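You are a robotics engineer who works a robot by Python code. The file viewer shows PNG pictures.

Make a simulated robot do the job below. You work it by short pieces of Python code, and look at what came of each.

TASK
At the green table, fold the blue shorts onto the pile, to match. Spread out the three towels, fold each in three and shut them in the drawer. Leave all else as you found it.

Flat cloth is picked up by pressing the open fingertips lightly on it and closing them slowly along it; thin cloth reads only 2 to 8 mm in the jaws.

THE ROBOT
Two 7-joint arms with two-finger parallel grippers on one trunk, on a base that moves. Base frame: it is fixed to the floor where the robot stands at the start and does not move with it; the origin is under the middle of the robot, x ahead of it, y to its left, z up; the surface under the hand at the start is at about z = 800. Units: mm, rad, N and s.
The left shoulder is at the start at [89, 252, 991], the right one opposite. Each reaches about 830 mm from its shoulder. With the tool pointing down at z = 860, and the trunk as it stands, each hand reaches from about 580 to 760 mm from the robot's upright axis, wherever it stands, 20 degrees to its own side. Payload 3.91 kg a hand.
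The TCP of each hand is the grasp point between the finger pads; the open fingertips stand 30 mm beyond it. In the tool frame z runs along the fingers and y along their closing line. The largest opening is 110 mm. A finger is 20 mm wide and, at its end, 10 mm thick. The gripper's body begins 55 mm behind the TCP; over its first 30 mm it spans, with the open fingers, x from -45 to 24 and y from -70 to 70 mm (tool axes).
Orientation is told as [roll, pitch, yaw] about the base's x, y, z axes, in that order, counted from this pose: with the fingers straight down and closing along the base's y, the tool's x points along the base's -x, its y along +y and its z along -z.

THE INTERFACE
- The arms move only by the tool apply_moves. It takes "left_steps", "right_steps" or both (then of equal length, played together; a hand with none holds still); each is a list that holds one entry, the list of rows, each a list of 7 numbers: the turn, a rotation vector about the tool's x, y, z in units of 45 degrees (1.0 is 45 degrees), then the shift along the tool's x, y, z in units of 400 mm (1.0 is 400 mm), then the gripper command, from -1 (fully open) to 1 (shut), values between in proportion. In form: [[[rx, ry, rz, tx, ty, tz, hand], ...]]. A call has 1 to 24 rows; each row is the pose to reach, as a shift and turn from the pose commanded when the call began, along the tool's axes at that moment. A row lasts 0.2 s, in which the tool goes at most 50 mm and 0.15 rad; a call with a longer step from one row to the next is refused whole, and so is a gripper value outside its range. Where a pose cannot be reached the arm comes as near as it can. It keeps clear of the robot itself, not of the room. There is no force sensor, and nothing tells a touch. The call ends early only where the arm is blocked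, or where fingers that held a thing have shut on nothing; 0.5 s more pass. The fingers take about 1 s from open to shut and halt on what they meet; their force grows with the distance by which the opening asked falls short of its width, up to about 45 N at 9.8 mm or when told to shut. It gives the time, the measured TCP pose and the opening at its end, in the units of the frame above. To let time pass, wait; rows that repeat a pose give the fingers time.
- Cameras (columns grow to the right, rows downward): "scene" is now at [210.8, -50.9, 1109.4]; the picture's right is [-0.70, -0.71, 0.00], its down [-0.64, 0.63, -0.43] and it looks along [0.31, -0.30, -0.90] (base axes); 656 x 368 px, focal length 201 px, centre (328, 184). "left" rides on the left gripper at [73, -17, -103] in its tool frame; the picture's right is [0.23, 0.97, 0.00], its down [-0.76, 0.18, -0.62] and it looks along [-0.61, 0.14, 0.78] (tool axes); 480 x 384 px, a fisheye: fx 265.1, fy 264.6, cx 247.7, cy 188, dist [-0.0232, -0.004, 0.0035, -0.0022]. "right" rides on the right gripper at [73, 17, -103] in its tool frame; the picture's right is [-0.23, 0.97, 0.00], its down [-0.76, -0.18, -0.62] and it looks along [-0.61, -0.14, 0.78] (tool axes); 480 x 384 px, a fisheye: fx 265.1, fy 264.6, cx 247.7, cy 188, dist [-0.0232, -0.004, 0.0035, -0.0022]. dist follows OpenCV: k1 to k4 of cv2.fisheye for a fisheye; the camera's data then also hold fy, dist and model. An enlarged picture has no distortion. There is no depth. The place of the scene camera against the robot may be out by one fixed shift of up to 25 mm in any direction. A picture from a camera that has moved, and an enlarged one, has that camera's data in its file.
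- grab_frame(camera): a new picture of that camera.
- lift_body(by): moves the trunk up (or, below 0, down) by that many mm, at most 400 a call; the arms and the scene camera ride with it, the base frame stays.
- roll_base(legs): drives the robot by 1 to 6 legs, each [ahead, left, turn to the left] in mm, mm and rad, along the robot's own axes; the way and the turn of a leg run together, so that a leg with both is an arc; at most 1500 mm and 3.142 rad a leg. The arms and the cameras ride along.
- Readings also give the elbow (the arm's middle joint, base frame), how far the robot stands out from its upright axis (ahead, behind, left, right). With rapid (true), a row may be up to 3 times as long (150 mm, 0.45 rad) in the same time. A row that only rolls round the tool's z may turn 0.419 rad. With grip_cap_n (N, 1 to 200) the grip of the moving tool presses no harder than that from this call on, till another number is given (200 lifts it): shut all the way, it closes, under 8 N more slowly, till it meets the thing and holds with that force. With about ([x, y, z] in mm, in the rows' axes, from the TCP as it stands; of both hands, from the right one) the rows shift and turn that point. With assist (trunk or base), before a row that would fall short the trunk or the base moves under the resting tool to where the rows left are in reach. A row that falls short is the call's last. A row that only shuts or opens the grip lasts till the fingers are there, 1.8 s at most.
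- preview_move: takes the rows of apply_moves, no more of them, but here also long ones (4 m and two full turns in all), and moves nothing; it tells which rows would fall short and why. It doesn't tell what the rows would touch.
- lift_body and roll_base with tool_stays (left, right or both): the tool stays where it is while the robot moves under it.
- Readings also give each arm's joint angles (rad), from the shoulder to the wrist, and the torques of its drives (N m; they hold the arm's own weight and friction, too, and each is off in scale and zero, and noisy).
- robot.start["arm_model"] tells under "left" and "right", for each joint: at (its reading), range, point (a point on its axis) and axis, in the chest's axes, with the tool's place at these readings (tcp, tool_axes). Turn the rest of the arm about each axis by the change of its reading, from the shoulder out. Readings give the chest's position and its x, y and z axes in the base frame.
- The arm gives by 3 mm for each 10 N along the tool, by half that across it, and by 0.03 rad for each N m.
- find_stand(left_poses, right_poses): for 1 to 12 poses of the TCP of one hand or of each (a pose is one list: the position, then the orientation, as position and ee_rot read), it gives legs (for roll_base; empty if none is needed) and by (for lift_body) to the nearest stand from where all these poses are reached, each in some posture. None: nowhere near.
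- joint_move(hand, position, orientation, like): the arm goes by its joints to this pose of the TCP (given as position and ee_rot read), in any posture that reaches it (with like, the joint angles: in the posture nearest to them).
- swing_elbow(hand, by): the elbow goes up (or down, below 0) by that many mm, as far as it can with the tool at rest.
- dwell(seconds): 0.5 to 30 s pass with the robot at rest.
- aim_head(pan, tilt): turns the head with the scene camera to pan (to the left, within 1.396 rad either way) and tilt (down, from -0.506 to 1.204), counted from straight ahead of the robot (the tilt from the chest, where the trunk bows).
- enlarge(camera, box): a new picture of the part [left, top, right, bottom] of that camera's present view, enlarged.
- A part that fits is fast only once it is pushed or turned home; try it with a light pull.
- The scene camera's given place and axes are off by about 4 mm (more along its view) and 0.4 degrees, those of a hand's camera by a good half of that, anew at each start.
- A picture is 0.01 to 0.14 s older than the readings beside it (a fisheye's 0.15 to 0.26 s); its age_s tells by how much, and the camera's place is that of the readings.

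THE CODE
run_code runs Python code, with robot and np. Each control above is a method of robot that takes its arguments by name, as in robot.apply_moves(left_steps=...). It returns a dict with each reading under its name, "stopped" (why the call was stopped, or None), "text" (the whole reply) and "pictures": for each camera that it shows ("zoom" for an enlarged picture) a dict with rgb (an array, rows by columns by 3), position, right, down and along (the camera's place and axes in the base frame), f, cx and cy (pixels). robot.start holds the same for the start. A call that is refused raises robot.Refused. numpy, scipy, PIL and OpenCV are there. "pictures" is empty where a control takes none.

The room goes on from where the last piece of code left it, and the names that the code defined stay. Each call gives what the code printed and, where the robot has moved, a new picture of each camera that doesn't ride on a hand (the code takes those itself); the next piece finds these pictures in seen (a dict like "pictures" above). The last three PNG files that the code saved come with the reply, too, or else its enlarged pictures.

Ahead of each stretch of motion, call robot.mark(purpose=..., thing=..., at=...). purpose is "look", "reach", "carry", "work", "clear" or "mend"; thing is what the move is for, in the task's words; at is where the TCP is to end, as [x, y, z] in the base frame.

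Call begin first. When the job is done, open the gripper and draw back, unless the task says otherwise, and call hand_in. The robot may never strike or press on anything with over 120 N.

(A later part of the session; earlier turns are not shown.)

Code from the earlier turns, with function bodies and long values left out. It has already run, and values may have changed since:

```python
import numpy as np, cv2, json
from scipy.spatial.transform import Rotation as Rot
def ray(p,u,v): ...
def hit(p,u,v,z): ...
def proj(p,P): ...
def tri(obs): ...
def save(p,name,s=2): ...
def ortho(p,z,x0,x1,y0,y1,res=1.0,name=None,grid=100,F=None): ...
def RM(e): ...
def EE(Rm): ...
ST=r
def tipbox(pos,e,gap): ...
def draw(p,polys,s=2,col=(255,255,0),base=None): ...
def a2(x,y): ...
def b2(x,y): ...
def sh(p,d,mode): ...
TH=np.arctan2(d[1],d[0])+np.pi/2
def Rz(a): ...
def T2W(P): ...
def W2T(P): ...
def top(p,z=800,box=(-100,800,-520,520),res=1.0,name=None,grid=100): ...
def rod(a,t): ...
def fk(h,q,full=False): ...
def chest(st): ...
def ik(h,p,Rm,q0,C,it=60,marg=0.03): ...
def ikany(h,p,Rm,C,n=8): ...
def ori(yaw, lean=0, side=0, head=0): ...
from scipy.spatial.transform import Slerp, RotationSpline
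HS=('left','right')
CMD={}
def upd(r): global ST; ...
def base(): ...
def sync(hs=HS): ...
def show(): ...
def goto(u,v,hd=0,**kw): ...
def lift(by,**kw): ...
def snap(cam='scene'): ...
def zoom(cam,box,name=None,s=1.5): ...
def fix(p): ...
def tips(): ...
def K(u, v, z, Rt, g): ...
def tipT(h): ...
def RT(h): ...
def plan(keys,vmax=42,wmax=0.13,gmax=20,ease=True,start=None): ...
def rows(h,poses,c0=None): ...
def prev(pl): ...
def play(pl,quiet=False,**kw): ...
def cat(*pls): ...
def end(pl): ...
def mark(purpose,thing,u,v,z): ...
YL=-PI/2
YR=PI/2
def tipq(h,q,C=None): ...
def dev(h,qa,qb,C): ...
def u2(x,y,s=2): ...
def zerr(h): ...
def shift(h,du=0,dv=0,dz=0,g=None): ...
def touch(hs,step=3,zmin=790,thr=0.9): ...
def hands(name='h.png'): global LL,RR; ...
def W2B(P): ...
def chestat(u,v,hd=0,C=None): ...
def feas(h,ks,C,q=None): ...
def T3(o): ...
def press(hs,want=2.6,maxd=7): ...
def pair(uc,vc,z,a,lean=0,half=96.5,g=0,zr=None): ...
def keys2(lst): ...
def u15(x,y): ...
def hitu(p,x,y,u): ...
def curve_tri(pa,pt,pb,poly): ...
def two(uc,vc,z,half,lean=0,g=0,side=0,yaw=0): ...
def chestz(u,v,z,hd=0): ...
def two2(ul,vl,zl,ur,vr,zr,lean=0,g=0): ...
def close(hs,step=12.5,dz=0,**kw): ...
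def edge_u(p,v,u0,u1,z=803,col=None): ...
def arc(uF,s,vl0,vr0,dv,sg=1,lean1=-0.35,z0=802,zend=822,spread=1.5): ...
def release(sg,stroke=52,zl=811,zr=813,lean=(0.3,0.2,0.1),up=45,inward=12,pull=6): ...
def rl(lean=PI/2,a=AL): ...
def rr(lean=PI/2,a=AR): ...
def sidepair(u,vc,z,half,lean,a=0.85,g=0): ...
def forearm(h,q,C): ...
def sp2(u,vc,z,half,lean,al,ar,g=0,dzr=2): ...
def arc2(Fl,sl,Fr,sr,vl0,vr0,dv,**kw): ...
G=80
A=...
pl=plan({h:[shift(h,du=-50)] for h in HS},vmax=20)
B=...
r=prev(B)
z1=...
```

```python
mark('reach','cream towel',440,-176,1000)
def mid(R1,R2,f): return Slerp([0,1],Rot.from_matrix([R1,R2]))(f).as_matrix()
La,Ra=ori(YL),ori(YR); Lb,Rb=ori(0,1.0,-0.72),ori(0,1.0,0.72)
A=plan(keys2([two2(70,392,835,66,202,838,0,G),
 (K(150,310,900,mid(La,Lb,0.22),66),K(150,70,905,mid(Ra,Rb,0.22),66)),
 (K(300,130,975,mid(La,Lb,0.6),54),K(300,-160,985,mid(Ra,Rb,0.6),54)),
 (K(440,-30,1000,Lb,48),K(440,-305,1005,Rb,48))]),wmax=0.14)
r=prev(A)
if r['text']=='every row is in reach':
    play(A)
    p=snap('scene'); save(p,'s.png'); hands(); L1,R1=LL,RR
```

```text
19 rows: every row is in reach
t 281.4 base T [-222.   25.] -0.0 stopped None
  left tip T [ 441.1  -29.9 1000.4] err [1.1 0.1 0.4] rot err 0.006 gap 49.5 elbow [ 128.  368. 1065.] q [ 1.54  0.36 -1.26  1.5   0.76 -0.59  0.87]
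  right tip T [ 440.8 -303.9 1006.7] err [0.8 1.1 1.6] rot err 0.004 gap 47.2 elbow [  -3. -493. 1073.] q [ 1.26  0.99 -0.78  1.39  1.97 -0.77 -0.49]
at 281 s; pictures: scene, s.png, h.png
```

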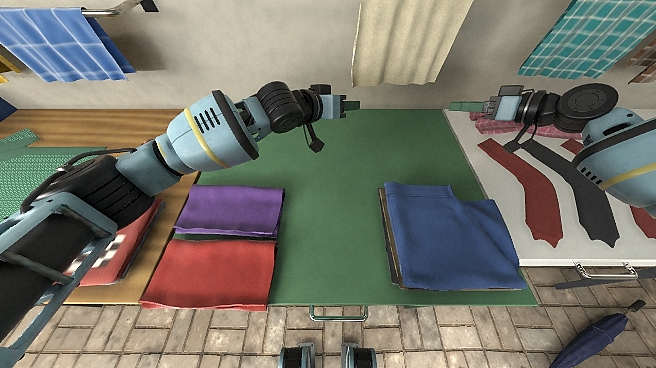

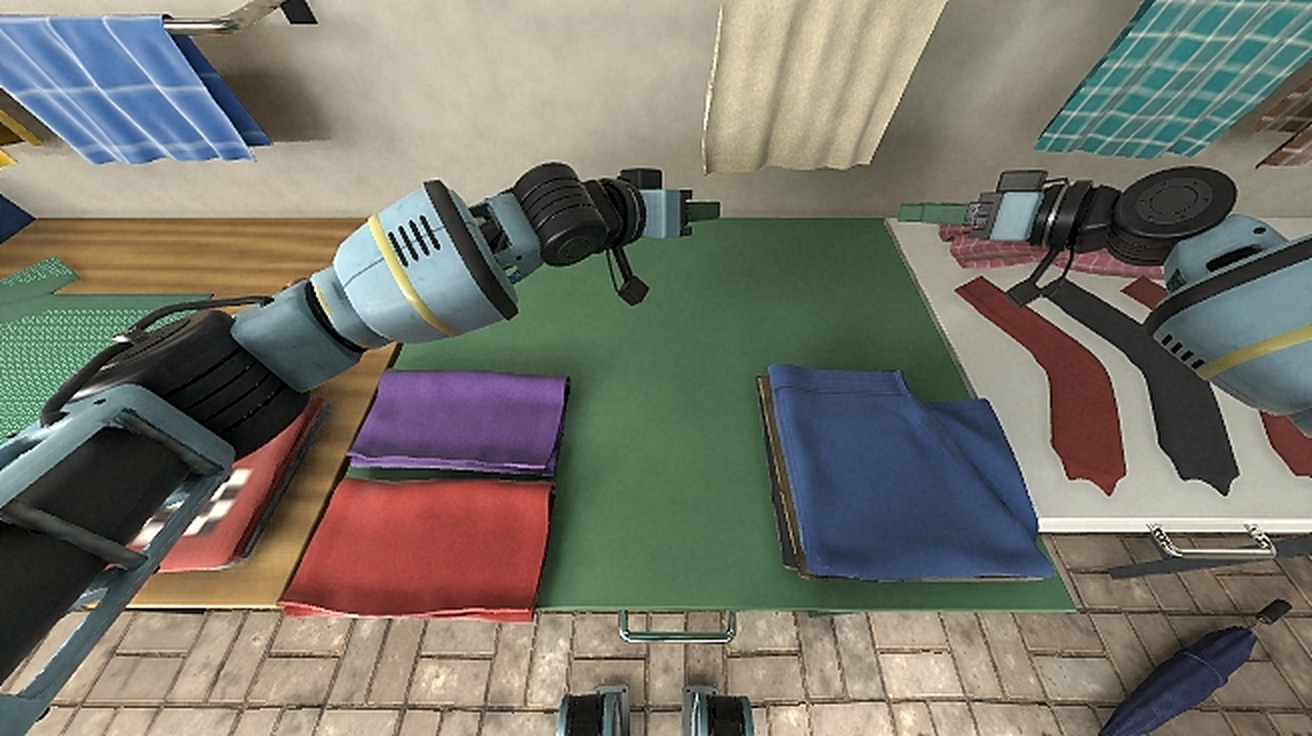

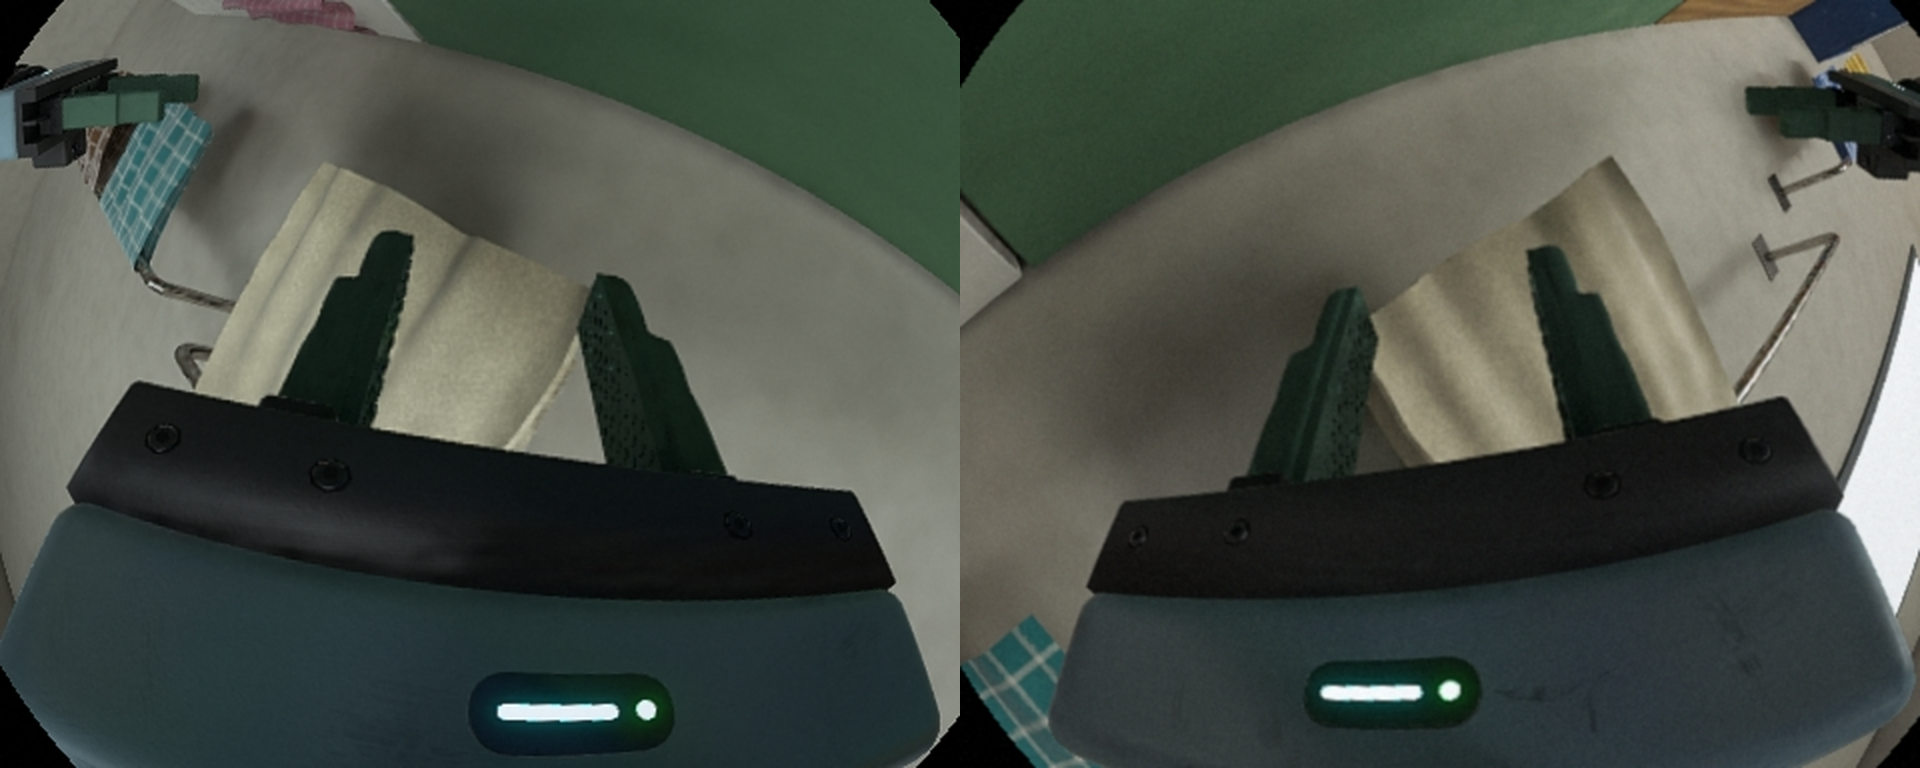

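```python
P1=p
print('BL',T3([(P1,*u2(708,174)),(R1,*u2(1612-960,156))]))
print('BR',T3([(P1,*u2(872,163)),(L1,*u2(326,163))]), T3([(R1,*u2(1371-960,316)),(L1,*u2(326,163))]))
lift(-100,tool_stays='both'); sync(); CMD['left'][2]=CMD['right'][2]=48.; show()
zl=zoom('left',[220,110,340,230],'a.png',1); zr=zoom('right',[160,130,280,250],'b.png',1)
```

```text
BL (array([563.9, -54.6, 981.7]), [0.5, 0.5])
BR (array([ 584.7, -310.7,  985.7]), [1.3, 1.3]) (array([ 563. , -284. ,  990.5]), [4.5, 4.5])
chest [191.2, -138.4, 1089.1] [0.8015, -0.2985, -0.5182] None
t 283.4 base T [-222.   24.] -0.0 stopped None
  left tip T [ 441.2  -29.9 1001. ] err [0. 0. 0.] rot err 0.0 gap 49.5 elbow [ 162.  375. 1000.] q [ 1.83  0.38 -1.15  1.66  0.84 -0.82  0.9 ]
  right tip T [ 440.6 -303.6 1007.7] err [0. 0. 0.] rot err 0.0 gap 47.2 elbow [  12. -512. 1009.] q [ 1.58  1.09 -0.75  1.54  1.9  -0.88 -0.23]
at 283 s; pictures: scene, a.png, b.png
```

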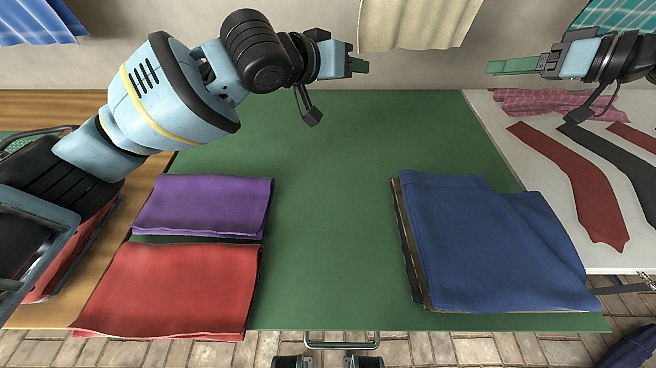

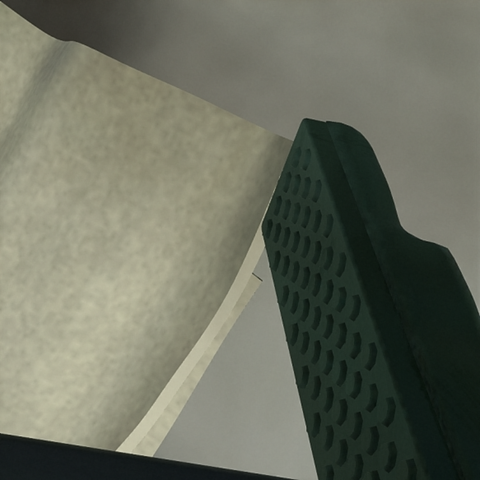

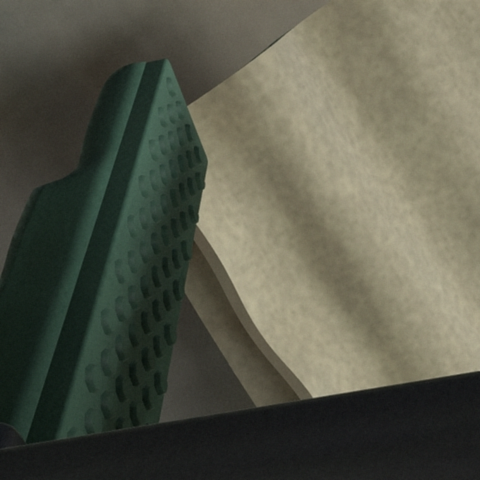

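```python
Lg,Rg=ori(0,1.45,-0.85),ori(0,1.45,0.8)
def back(P,Rm,d): return np.array(P,float)-d*Rm[:,2]
PL=np.array([564,-77,992.]); PR=np.array([579,-284,997.])
mark('reach','cream towel (lower corners)',571,-180,994)
A=plan(keys2([(K(*back(PL,Lg,65),Lg,48),K(*back(PR,Rg,65),Rg,48))]),vmax=30,wmax=0.12)
r=prev(A)
if r['text']=='every row is in reach':
    play(A)
    p=snap('scene'); hands(); L2,R2=LL,RR
    zl2=zoom('left',[200,100,340,240],'a.png',1.5); zr2=zoom('right',[150,110,290,250],'b.png',1.5)
```

```text
6 rows: every row is in reach
t 285.1 base T [-222.   25.] -0.0 stopped None
  left tip T [521.4 -27.9 996.5] err [ 0.1  0.3 -0.6] rot err 0.007 gap 49.5 elbow [ 167.  362. 1004.] q [ 1.86  0.34 -1.35  1.29  0.96 -0.15  0.44]
  right tip T [ 533.8 -331.  1001.9] err [-0.2 -0.5 -0.6] rot err 0.006 gap 47.2 elbow [  83. -438.  964.] q [ 1.55  0.74 -0.49  0.97  2.11 -0.96 -1.11]
at 285 s; pictures: scene, h.png, a.png, b.png
```

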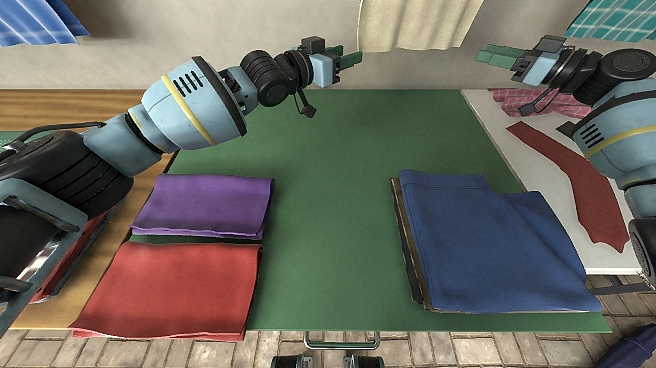

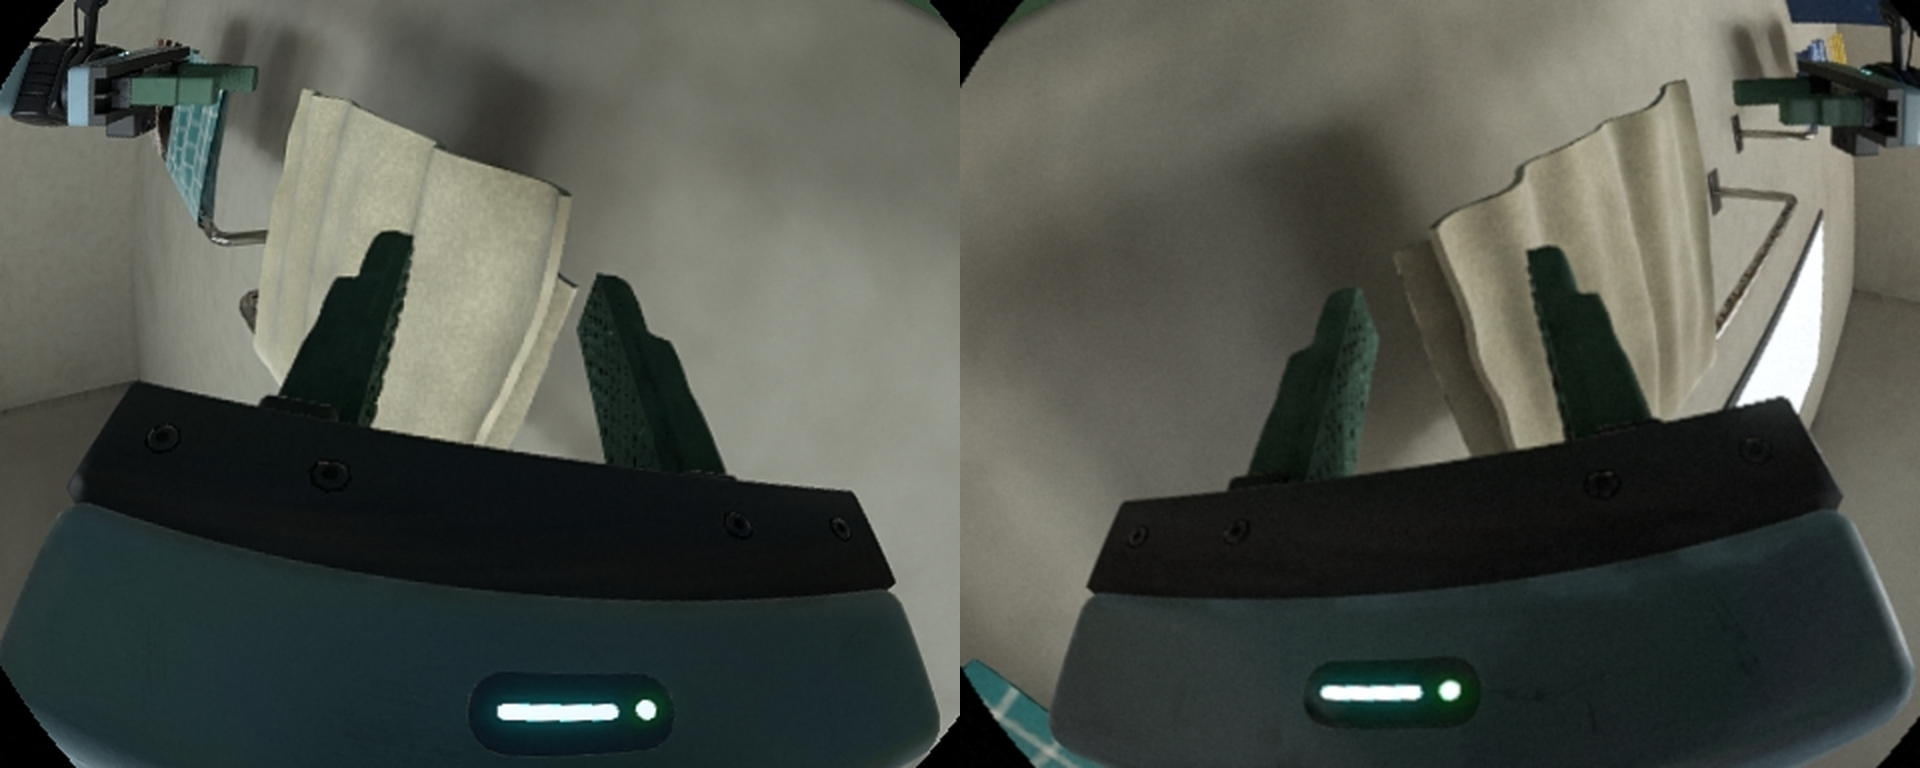

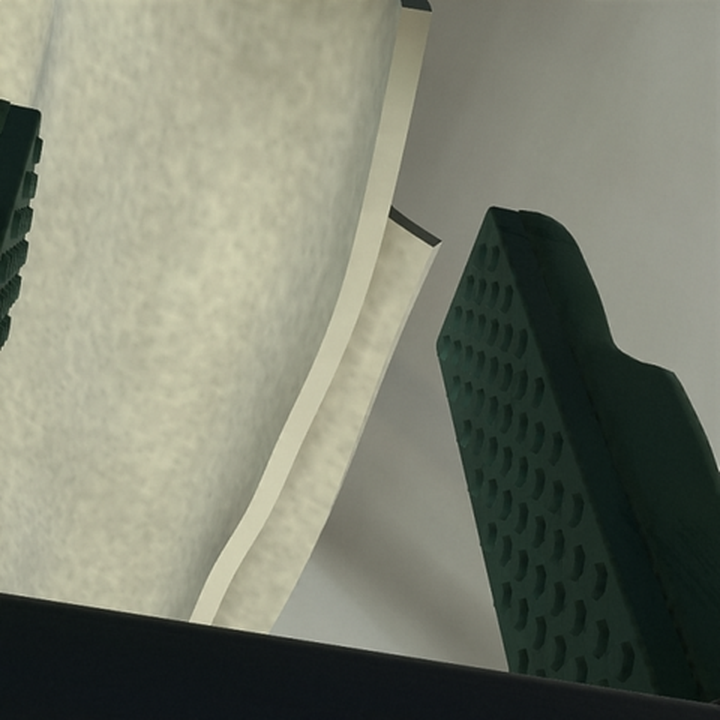

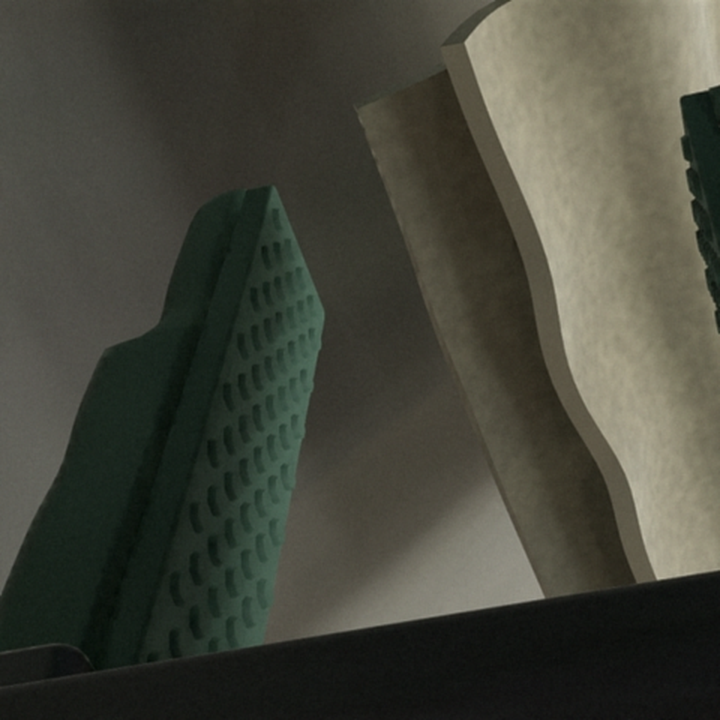

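```python
print('BL',T3([(L2,*u2(565,195)),(R2,*u2(1680-960,81)),(R1,*u2(1612-960,156)),(P1,*u2(708,174))]))
print('BL',T3([(L2,*u2(565,195)),(R2,*u2(1680-960,81))]))
print('BR',T3([(R2,*u2(1435-960,231)),(L2,*u2(304,90)),(L1,*u2(326,163)),(P1,*u2(872,163))]))
print('BR',T3([(R2,*u2(1435-960,231)),(L2,*u2(304,90))]))
print('BL rear',T3([(zl2,*u2(440,243,1.5)),(zl,262,279)]))
for uu in (575,585,595,605,615): print(uu,'BL rear',hitu(zl2,*u2(440,243,1.5),uu),'BR rear',hitu(zr2,*u2(356,107,1.5),uu))
print(W2T(L2['position']),W2T(R2['position']))
```

```text
BL (array([570.1, -53.8, 979.2]), [5.9, 5.3, 4.9, 2.0])
BL (array([573.6, -55.9, 978.9]), [4.8, 4.8])
BR (array([ 573.5, -302.5,  989.9]), [6.7, 4.6, 5.4, 3.4])
BR (array([ 571.3, -303. ,  990.4]), [5.4, 5.4])
BL rear (array([ 592.2,  -45.2, 1009.7]), [0.8, 0.8])
575 BL rear [ 575.  -34. 1003.] BR rear [ 575. -320.  997.]
585 BL rear [ 585.  -40. 1007.] BR rear [ 585. -314. 1001.]
595 BL rear [ 595.  -46. 1011.] BR rear [ 595. -307. 1004.]
605 BL rear [ 605.  -52. 1015.] BR rear [ 605. -301. 1008.]
615 BL rear [ 615.  -58. 1019.] BR rear [ 615. -295. 1011.]
[413.12767897  62.28302654 937.        ] [ 420.68687437 -414.993747    941.9       ]
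at 285 s; pictures: none, as the robot has not moved
```

```python
for uu in (564,569,574): print(uu,hitu(L2,*u2(565,195),uu),hitu(R2,*u2(1435-960,231),uu+4))
def intool(h,P):
    Rm=Rz(-TH)@RM(ST[h+'_ee_rot']); return (Rm.T@(np.array(P,float)-tipT(h))).round(1)
print('L front',intool('left',hitu(L2,*u2(565,195),569)),'rear',intool('left',[592,-45,1010]))
print('R front',intool('right',hitu(R2,*u2(1435-960,231),573)),'rear',intool('right',[597,-306,1005]))
```

```text
564 [564. -48. 972.] [ 568. -304.  995.]
569 [569. -52. 973.] [ 573. -300.  997.]
574 [574. -55. 974.] [ 578. -297.  999.]
L front [18.  22.2 51. ] rear [-21.6  40.6  57.6]
R front [ 0.7 -7.1 49.3] rear [-10.  -27.8  60.8]
at 285 s; pictures: none, as the robot has not moved
```

```python
def toolshift(h,d,g=None): return [CMD[h][0]+CMD[h][1]@np.array(d,float),CMD[h][1].copy(),CMD[h][2] if g is None else float(g)]
A=plan({'left':[toolshift('left',[5,9,30],46),toolshift('left',[5,9,69],46)],'right':[toolshift('right',[-10,5,30],42),toolshift('right',[-10,5,66],42)]},vmax=22)
r=prev(A)
if r['text']=='every row is in reach':
    play(A)
    hands(); L3,R3=LL,RR
    zl3=zoom('left',[190,80,330,220],'a.png',1.5); zr3=zoom('right',[165,80,305,220],'b.png',1.5)
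```

```text
5 rows: every row is in reach
t 286.5 base T [-222.   25.] -0.0 stopped None
  left tip T [572.5 -74.3 984.7] err [-0.2 -0.2 -1.1] rot err 0.004 gap 46.5 elbow [ 187.  269. 1071.] q [ 2.12  0.06 -1.92  0.82  1.16  0.21  0.73]
  right tip T [ 577.  -280.1 1006. ] err [-0.2 -0.4 -1.2] rot err 0.005 gap 42.2 elbow [ 123. -397.  981.] q [ 1.68  0.59 -0.57  0.79  2.07 -0.92 -1.15]
at 286 s; pictures: scene, h.png, a.png, b.png
```

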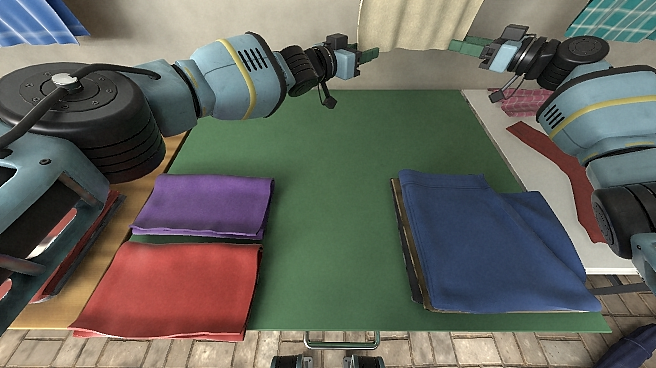

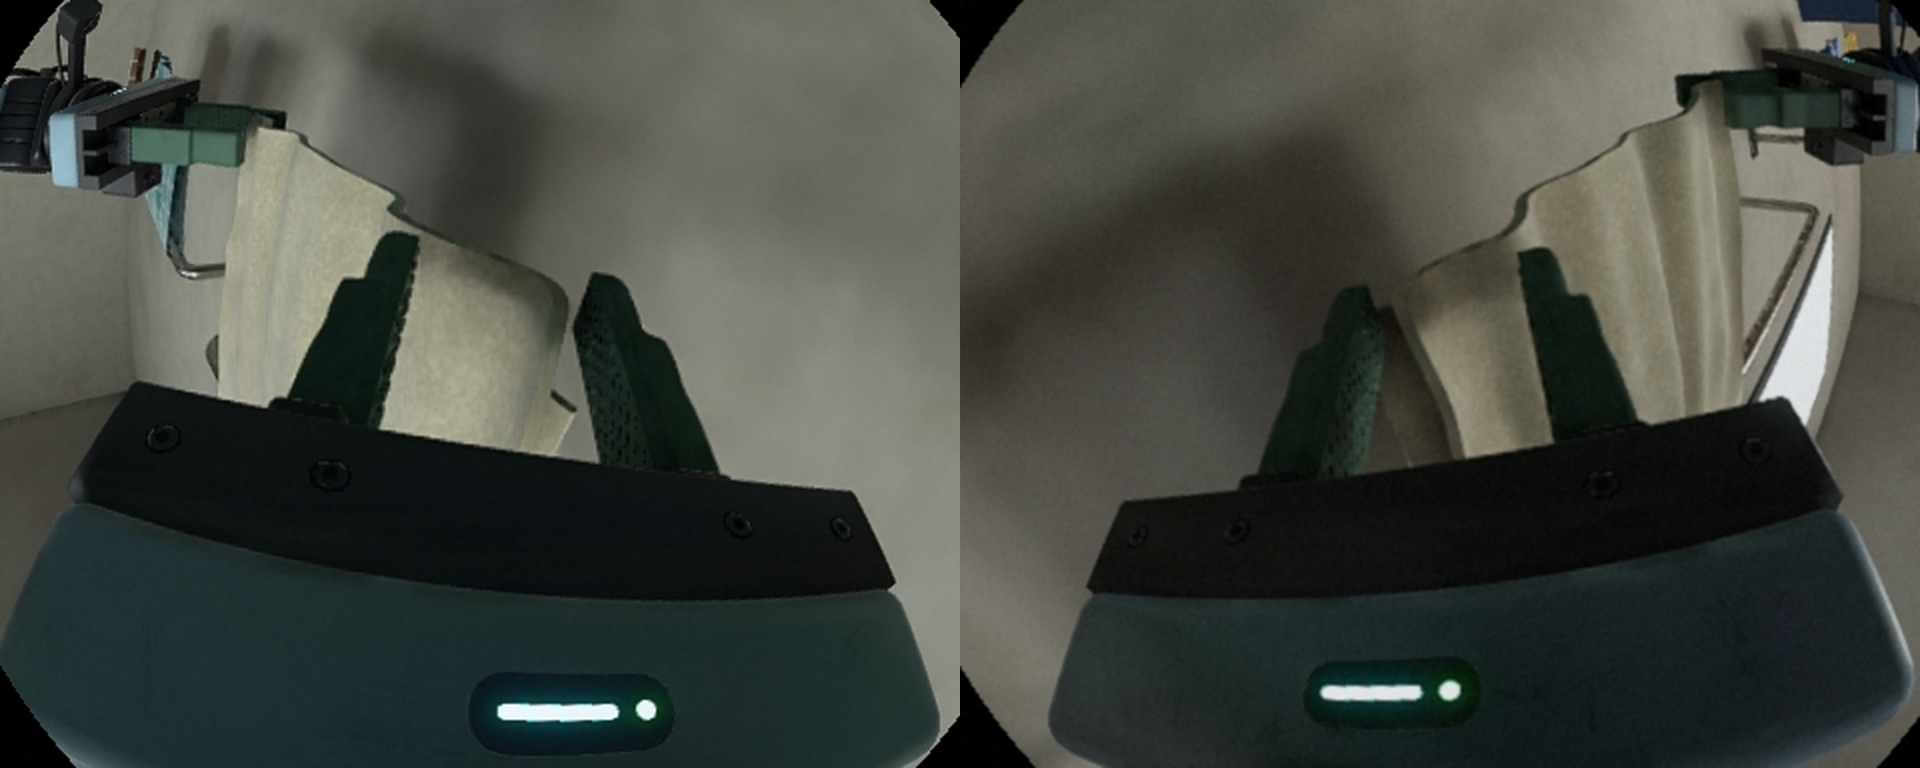

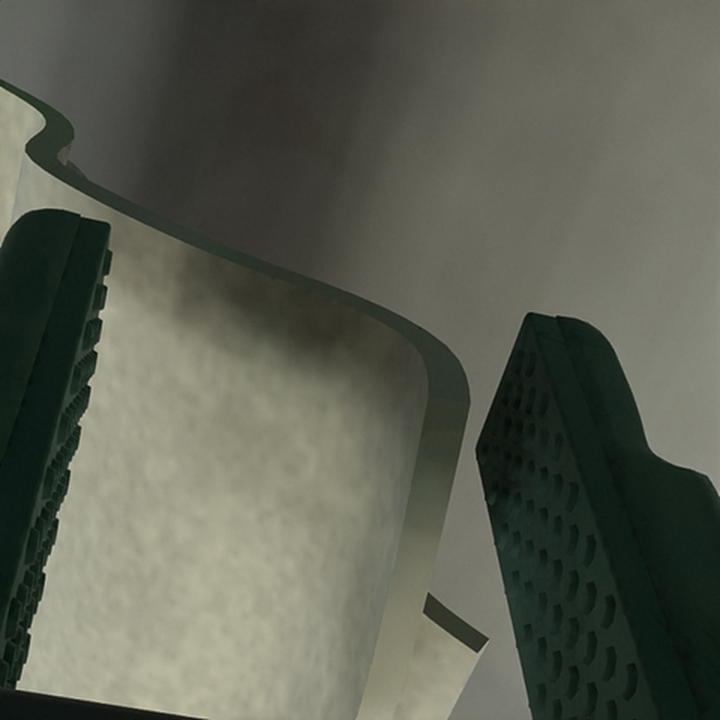

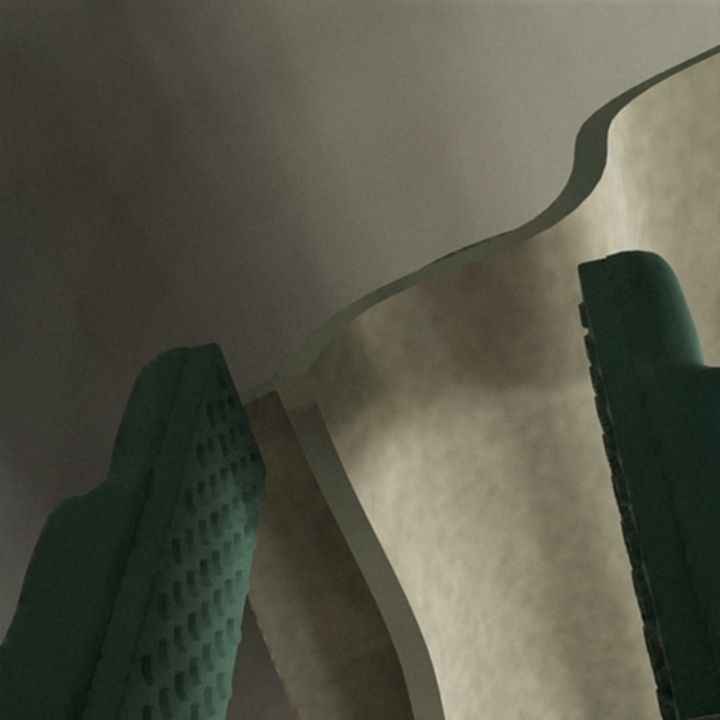

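```python
a=T3([(L2,*u2(565,195)),(zl3,*u2(448,400,1.5))]); print(a,intool('left',a[0]))
b=T3([(zr2,*u2(453,45,1.5)),(zr3,*u2(303,403,1.5))]); print(b,intool('right',b[0]))
c=T3([(zl2,*u2(440,243,1.5)),(zl3,*u2(487,641,1.5))]); print(c,intool('left',c[0]))
zl4=zoom('left',[40,20,180,120],'a.png',1.5); zr4=zoom('right',[320,10,460,110],'b.png',1.5)
```

```text
(array([556.6, -41.8, 969.7]), [0.7, 0.7]) [ 18.1  10.6 -33.5]
(array([ 564. , -306.6,  993.9]), [1.2, 1.2]) [ 14.9 -10.2 -27.3]
(array([ 586.9,  -40.7, 1007.5]), [0.5, 0.5]) [-23.1  30.6 -17.6]
at 286 s; pictures: a.png, b.png
```

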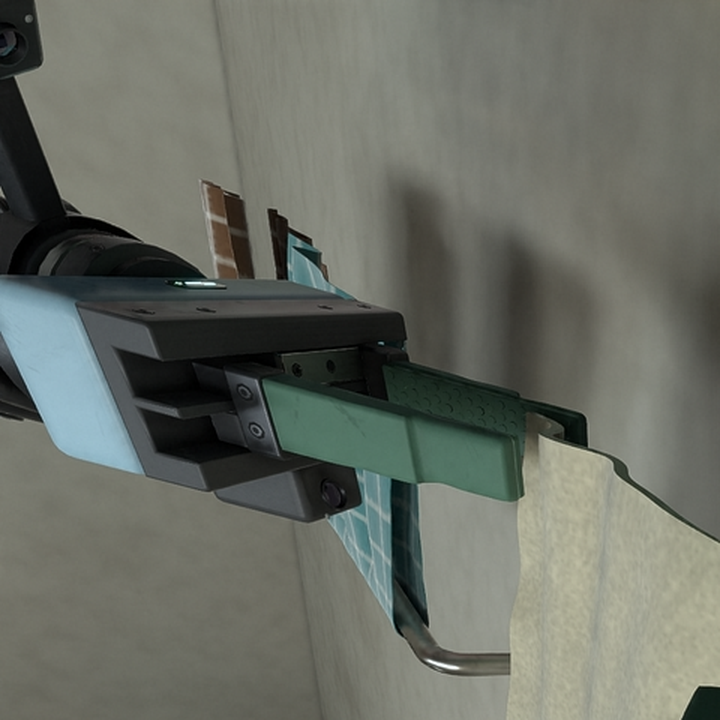

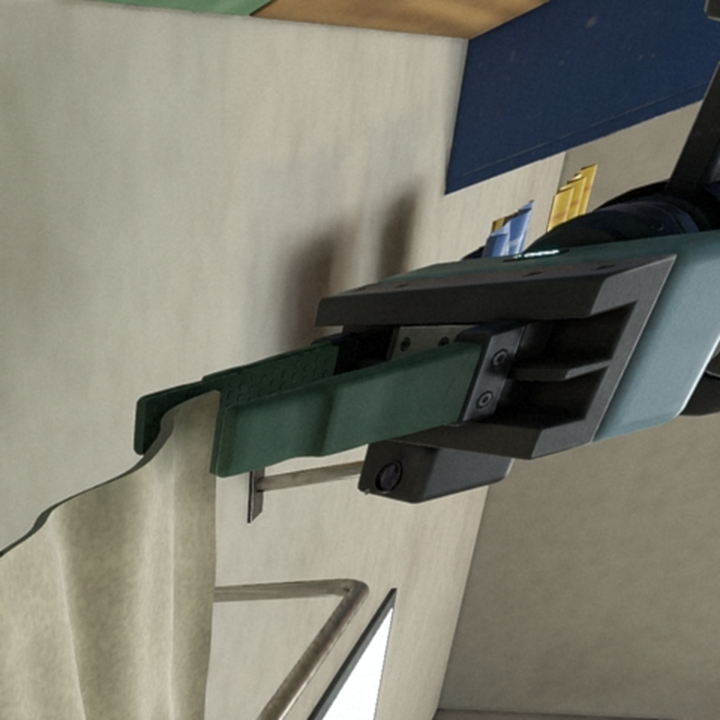

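```python
close(HS,step=16)
mark('carry','cream towel',500,-176,1030)
A=plan(keys2([(K(535,-72,995,ori(0,1.3,-0.76),0),K(538,-280,1008,ori(0,1.3,0.74),0)),(K(490,-68,1040,ori(0,1.05,-0.6),0),K(490,-281,1044,ori(0,1.05,0.6),0))]),vmax=28,wmax=0.1)
r=prev(A)
if r['text']=='every row is in reach':
    play(A)
    p=snap('scene'); save(p,'s.png'); hands()
```

```text
t 288.0 base T [-222.   24.] -0.0 stopped None
  left tip T [572.6 -73.9 984.6] err [-0.1  0.2 -1.2] rot err 0.004 gap 2.8 elbow [ 187.  269. 1071.] q [ 2.12  0.06 -1.92  0.82  1.16  0.21  0.73]
  right tip T [ 577.1 -280.1 1006.1] err [-0.2 -0.4 -1.1] rot err 0.003 gap 2.8 elbow [ 123. -397.  981.] q [ 1.68  0.59 -0.57  0.8   2.07 -0.92 -1.15]
7 rows: every row is in reach
t 290.0 base T [-222.   24.] -0.0 stopped None
  left tip T [ 490.3  -68.3 1039.2] err [ 0.4 -0.2 -0.8] rot err 0.004 gap 2.8 elbow [ 182.  307. 1031.] q [ 1.93  0.17 -1.14  1.38  0.76 -0.9   0.87]
  right tip T [ 490.5 -282.1 1043. ] err [ 0.5 -1.  -0.9] rot err 0.004 gap 2.5 elbow [  54. -489. 1030.] q [ 1.78  0.97 -0.9   1.47  1.68 -0.84 -0.04]
at 290 s; pictures: scene, s.png, h.png
```

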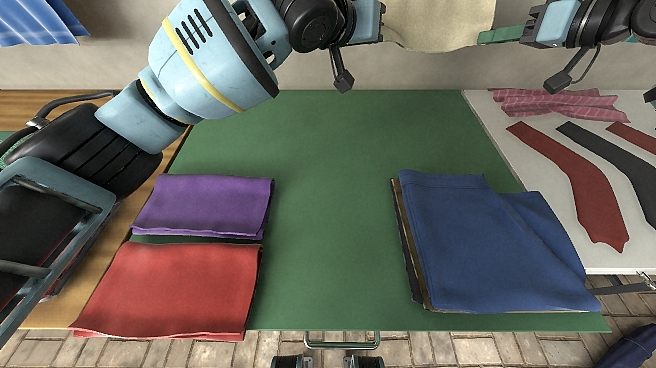

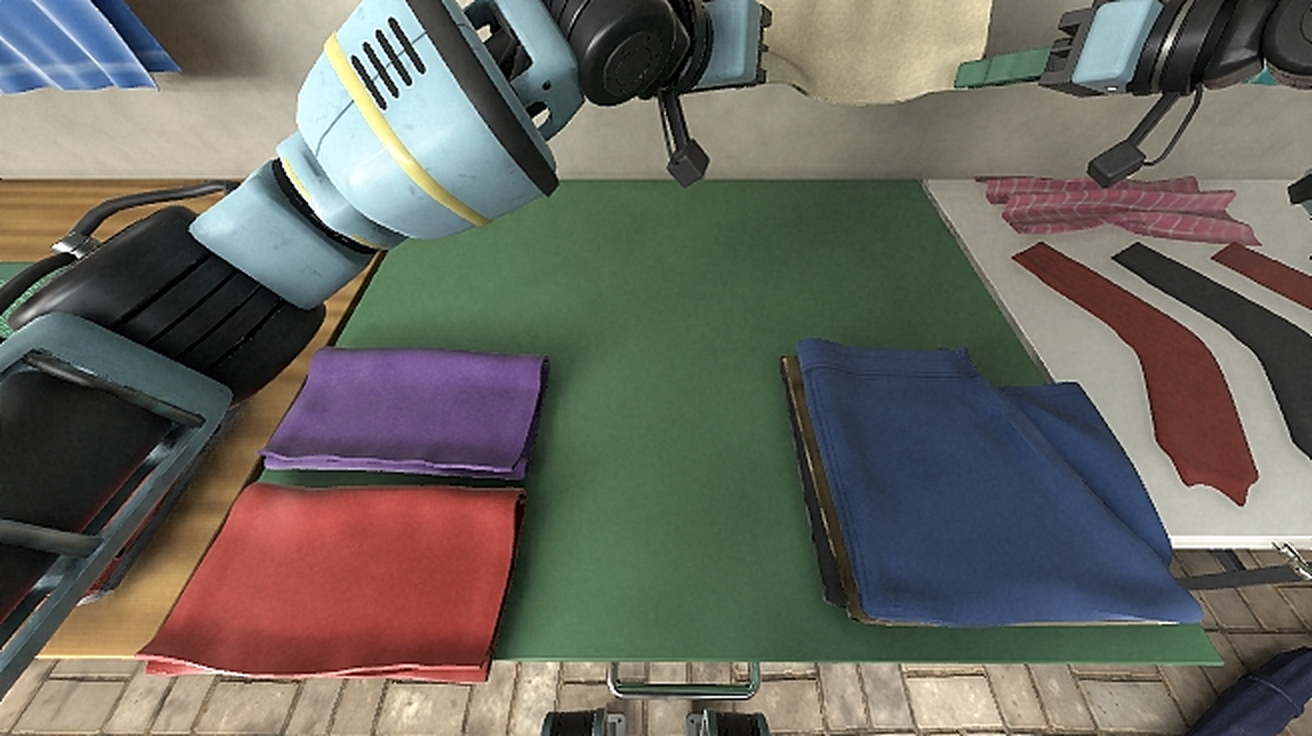

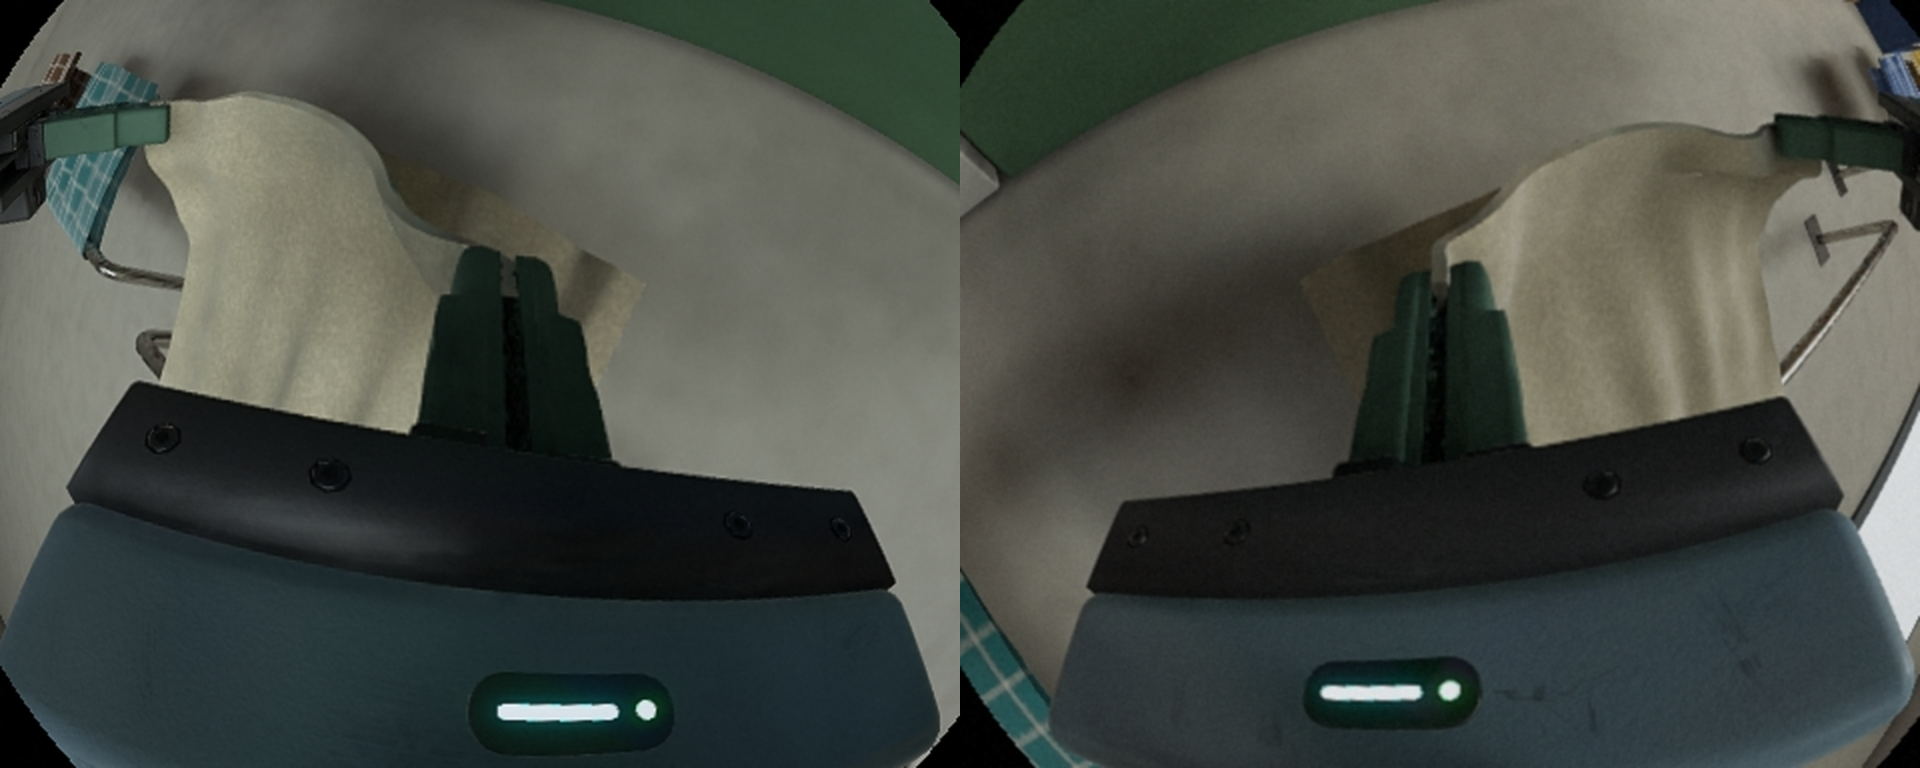

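```python
mark('carry','cream towel (off the rail)',275,-130,1400)
A=plan(keys2([sp2(430,-172,1115,109,0.85,0.55,0.55,dzr=0)]),vmax=32)
r=prev(A)
if r['text']=='every row is in reach':
    play(A,quiet=True); r=lift(165); sync(); CMD['left'][2]=CMD['right'][2]=0.; show()
    A=plan(keys2([sp2(350,-160,1350,110,0.8,0.52,0.52,dzr=0),sp2(275,-130,1400,110,0.8,0.52,0.52,dzr=0)]),vmax=26)
    r=prev(A)
    hands()
```

```text
5 rows: every row is in reach
chest [128.2, -115.5, 1257.9] [0.9263, -0.3449, -0.1515] None
t 294.4 base T [-222.   24.] -0.0 stopped None
  left tip T [ 433.3  -62.5 1275.4] err [0. 0. 0.] rot err 0.0 gap 2.8 elbow [ 117.  238. 1227.] q [ 1.57 -0.06 -0.73  1.13  0.77 -1.28  0.62]
  right tip T [ 432.6 -281.2 1274.8] err [0. 0. 0.] rot err 0.0 gap 2.5 elbow [  47. -431. 1215.] q [ 1.47  0.71 -0.56  1.26  1.39 -1.36  0.09]
10 rows: every row is in reach
at 294 s; pictures: scene, h.png
```

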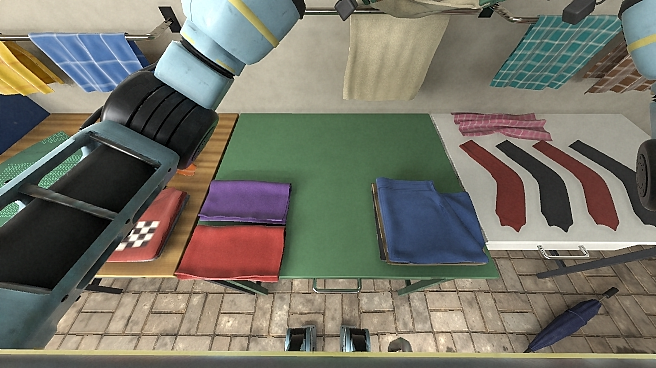

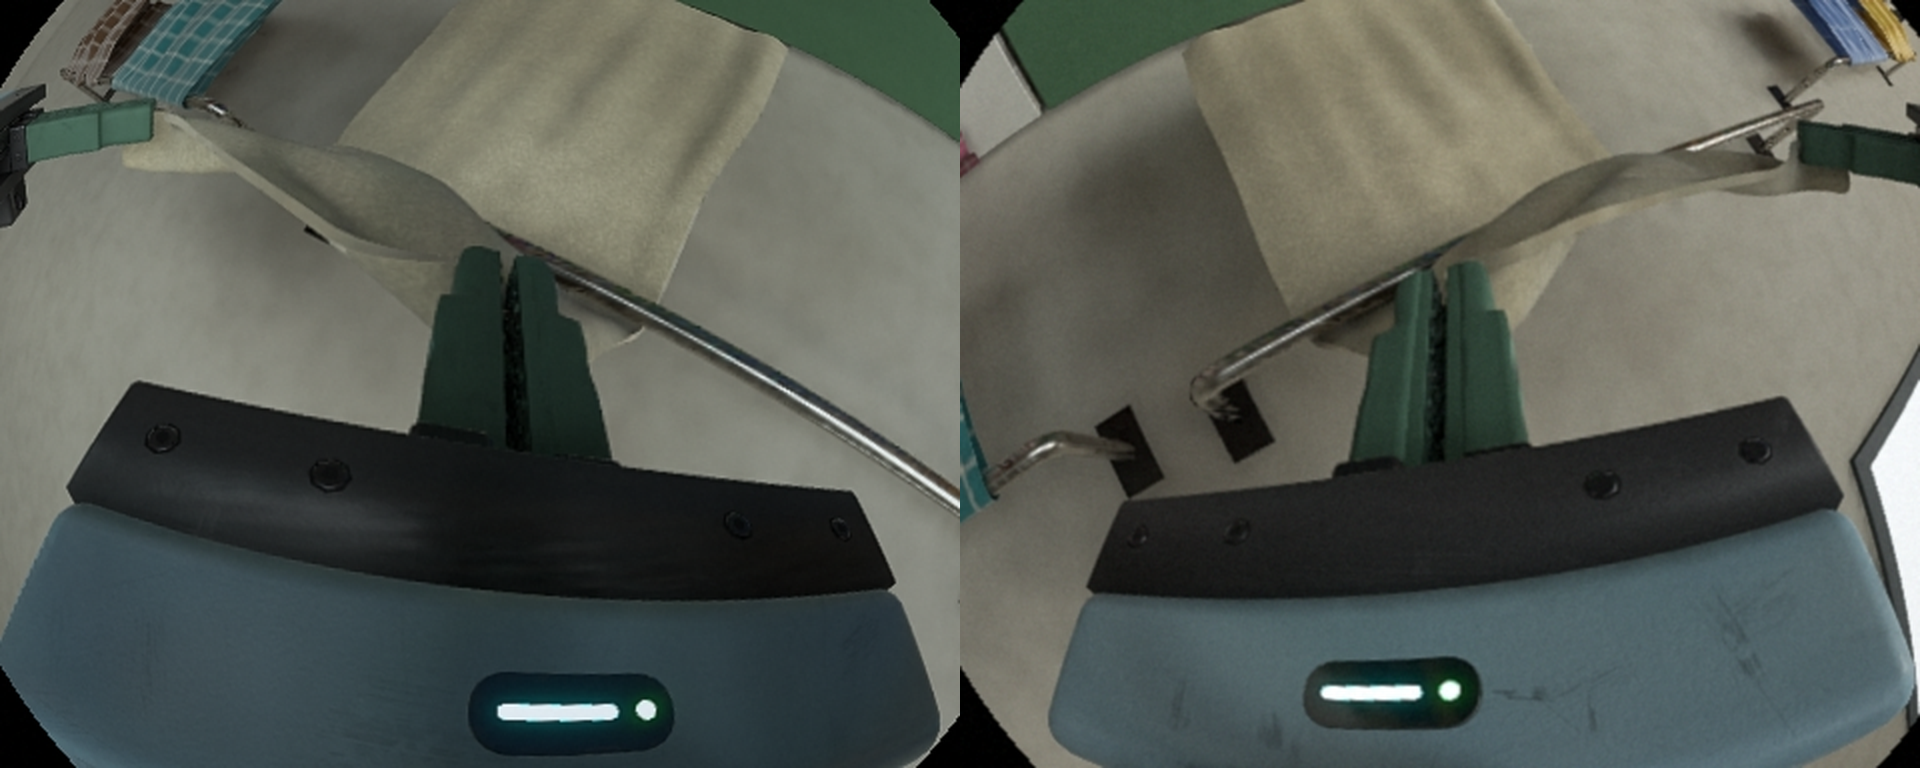

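```python
play(A)
p=snap('scene'); save(p,'s.png'); hands()
```

```text
t 298.9 base T [-222.   25.] -0.0 stopped None
  left tip T [ 272.1  -20.  1402.6] err [-2.9 -0.   2.6] rot err 0.004 gap 2.8 elbow [ 120.  270. 1285.] q [ 1.74  0.03 -0.63  1.62  0.92 -1.8   0.98]
  right tip T [ 272.2 -239.9 1402.7] err [-3.   0.3  2.6] rot err 0.009 gap 2.5 elbow [  25. -460. 1268.] q [ 1.67  0.82 -0.49  1.73  1.5  -1.7   0.61]
at 300 s; pictures: scene, s.png, h.png
```

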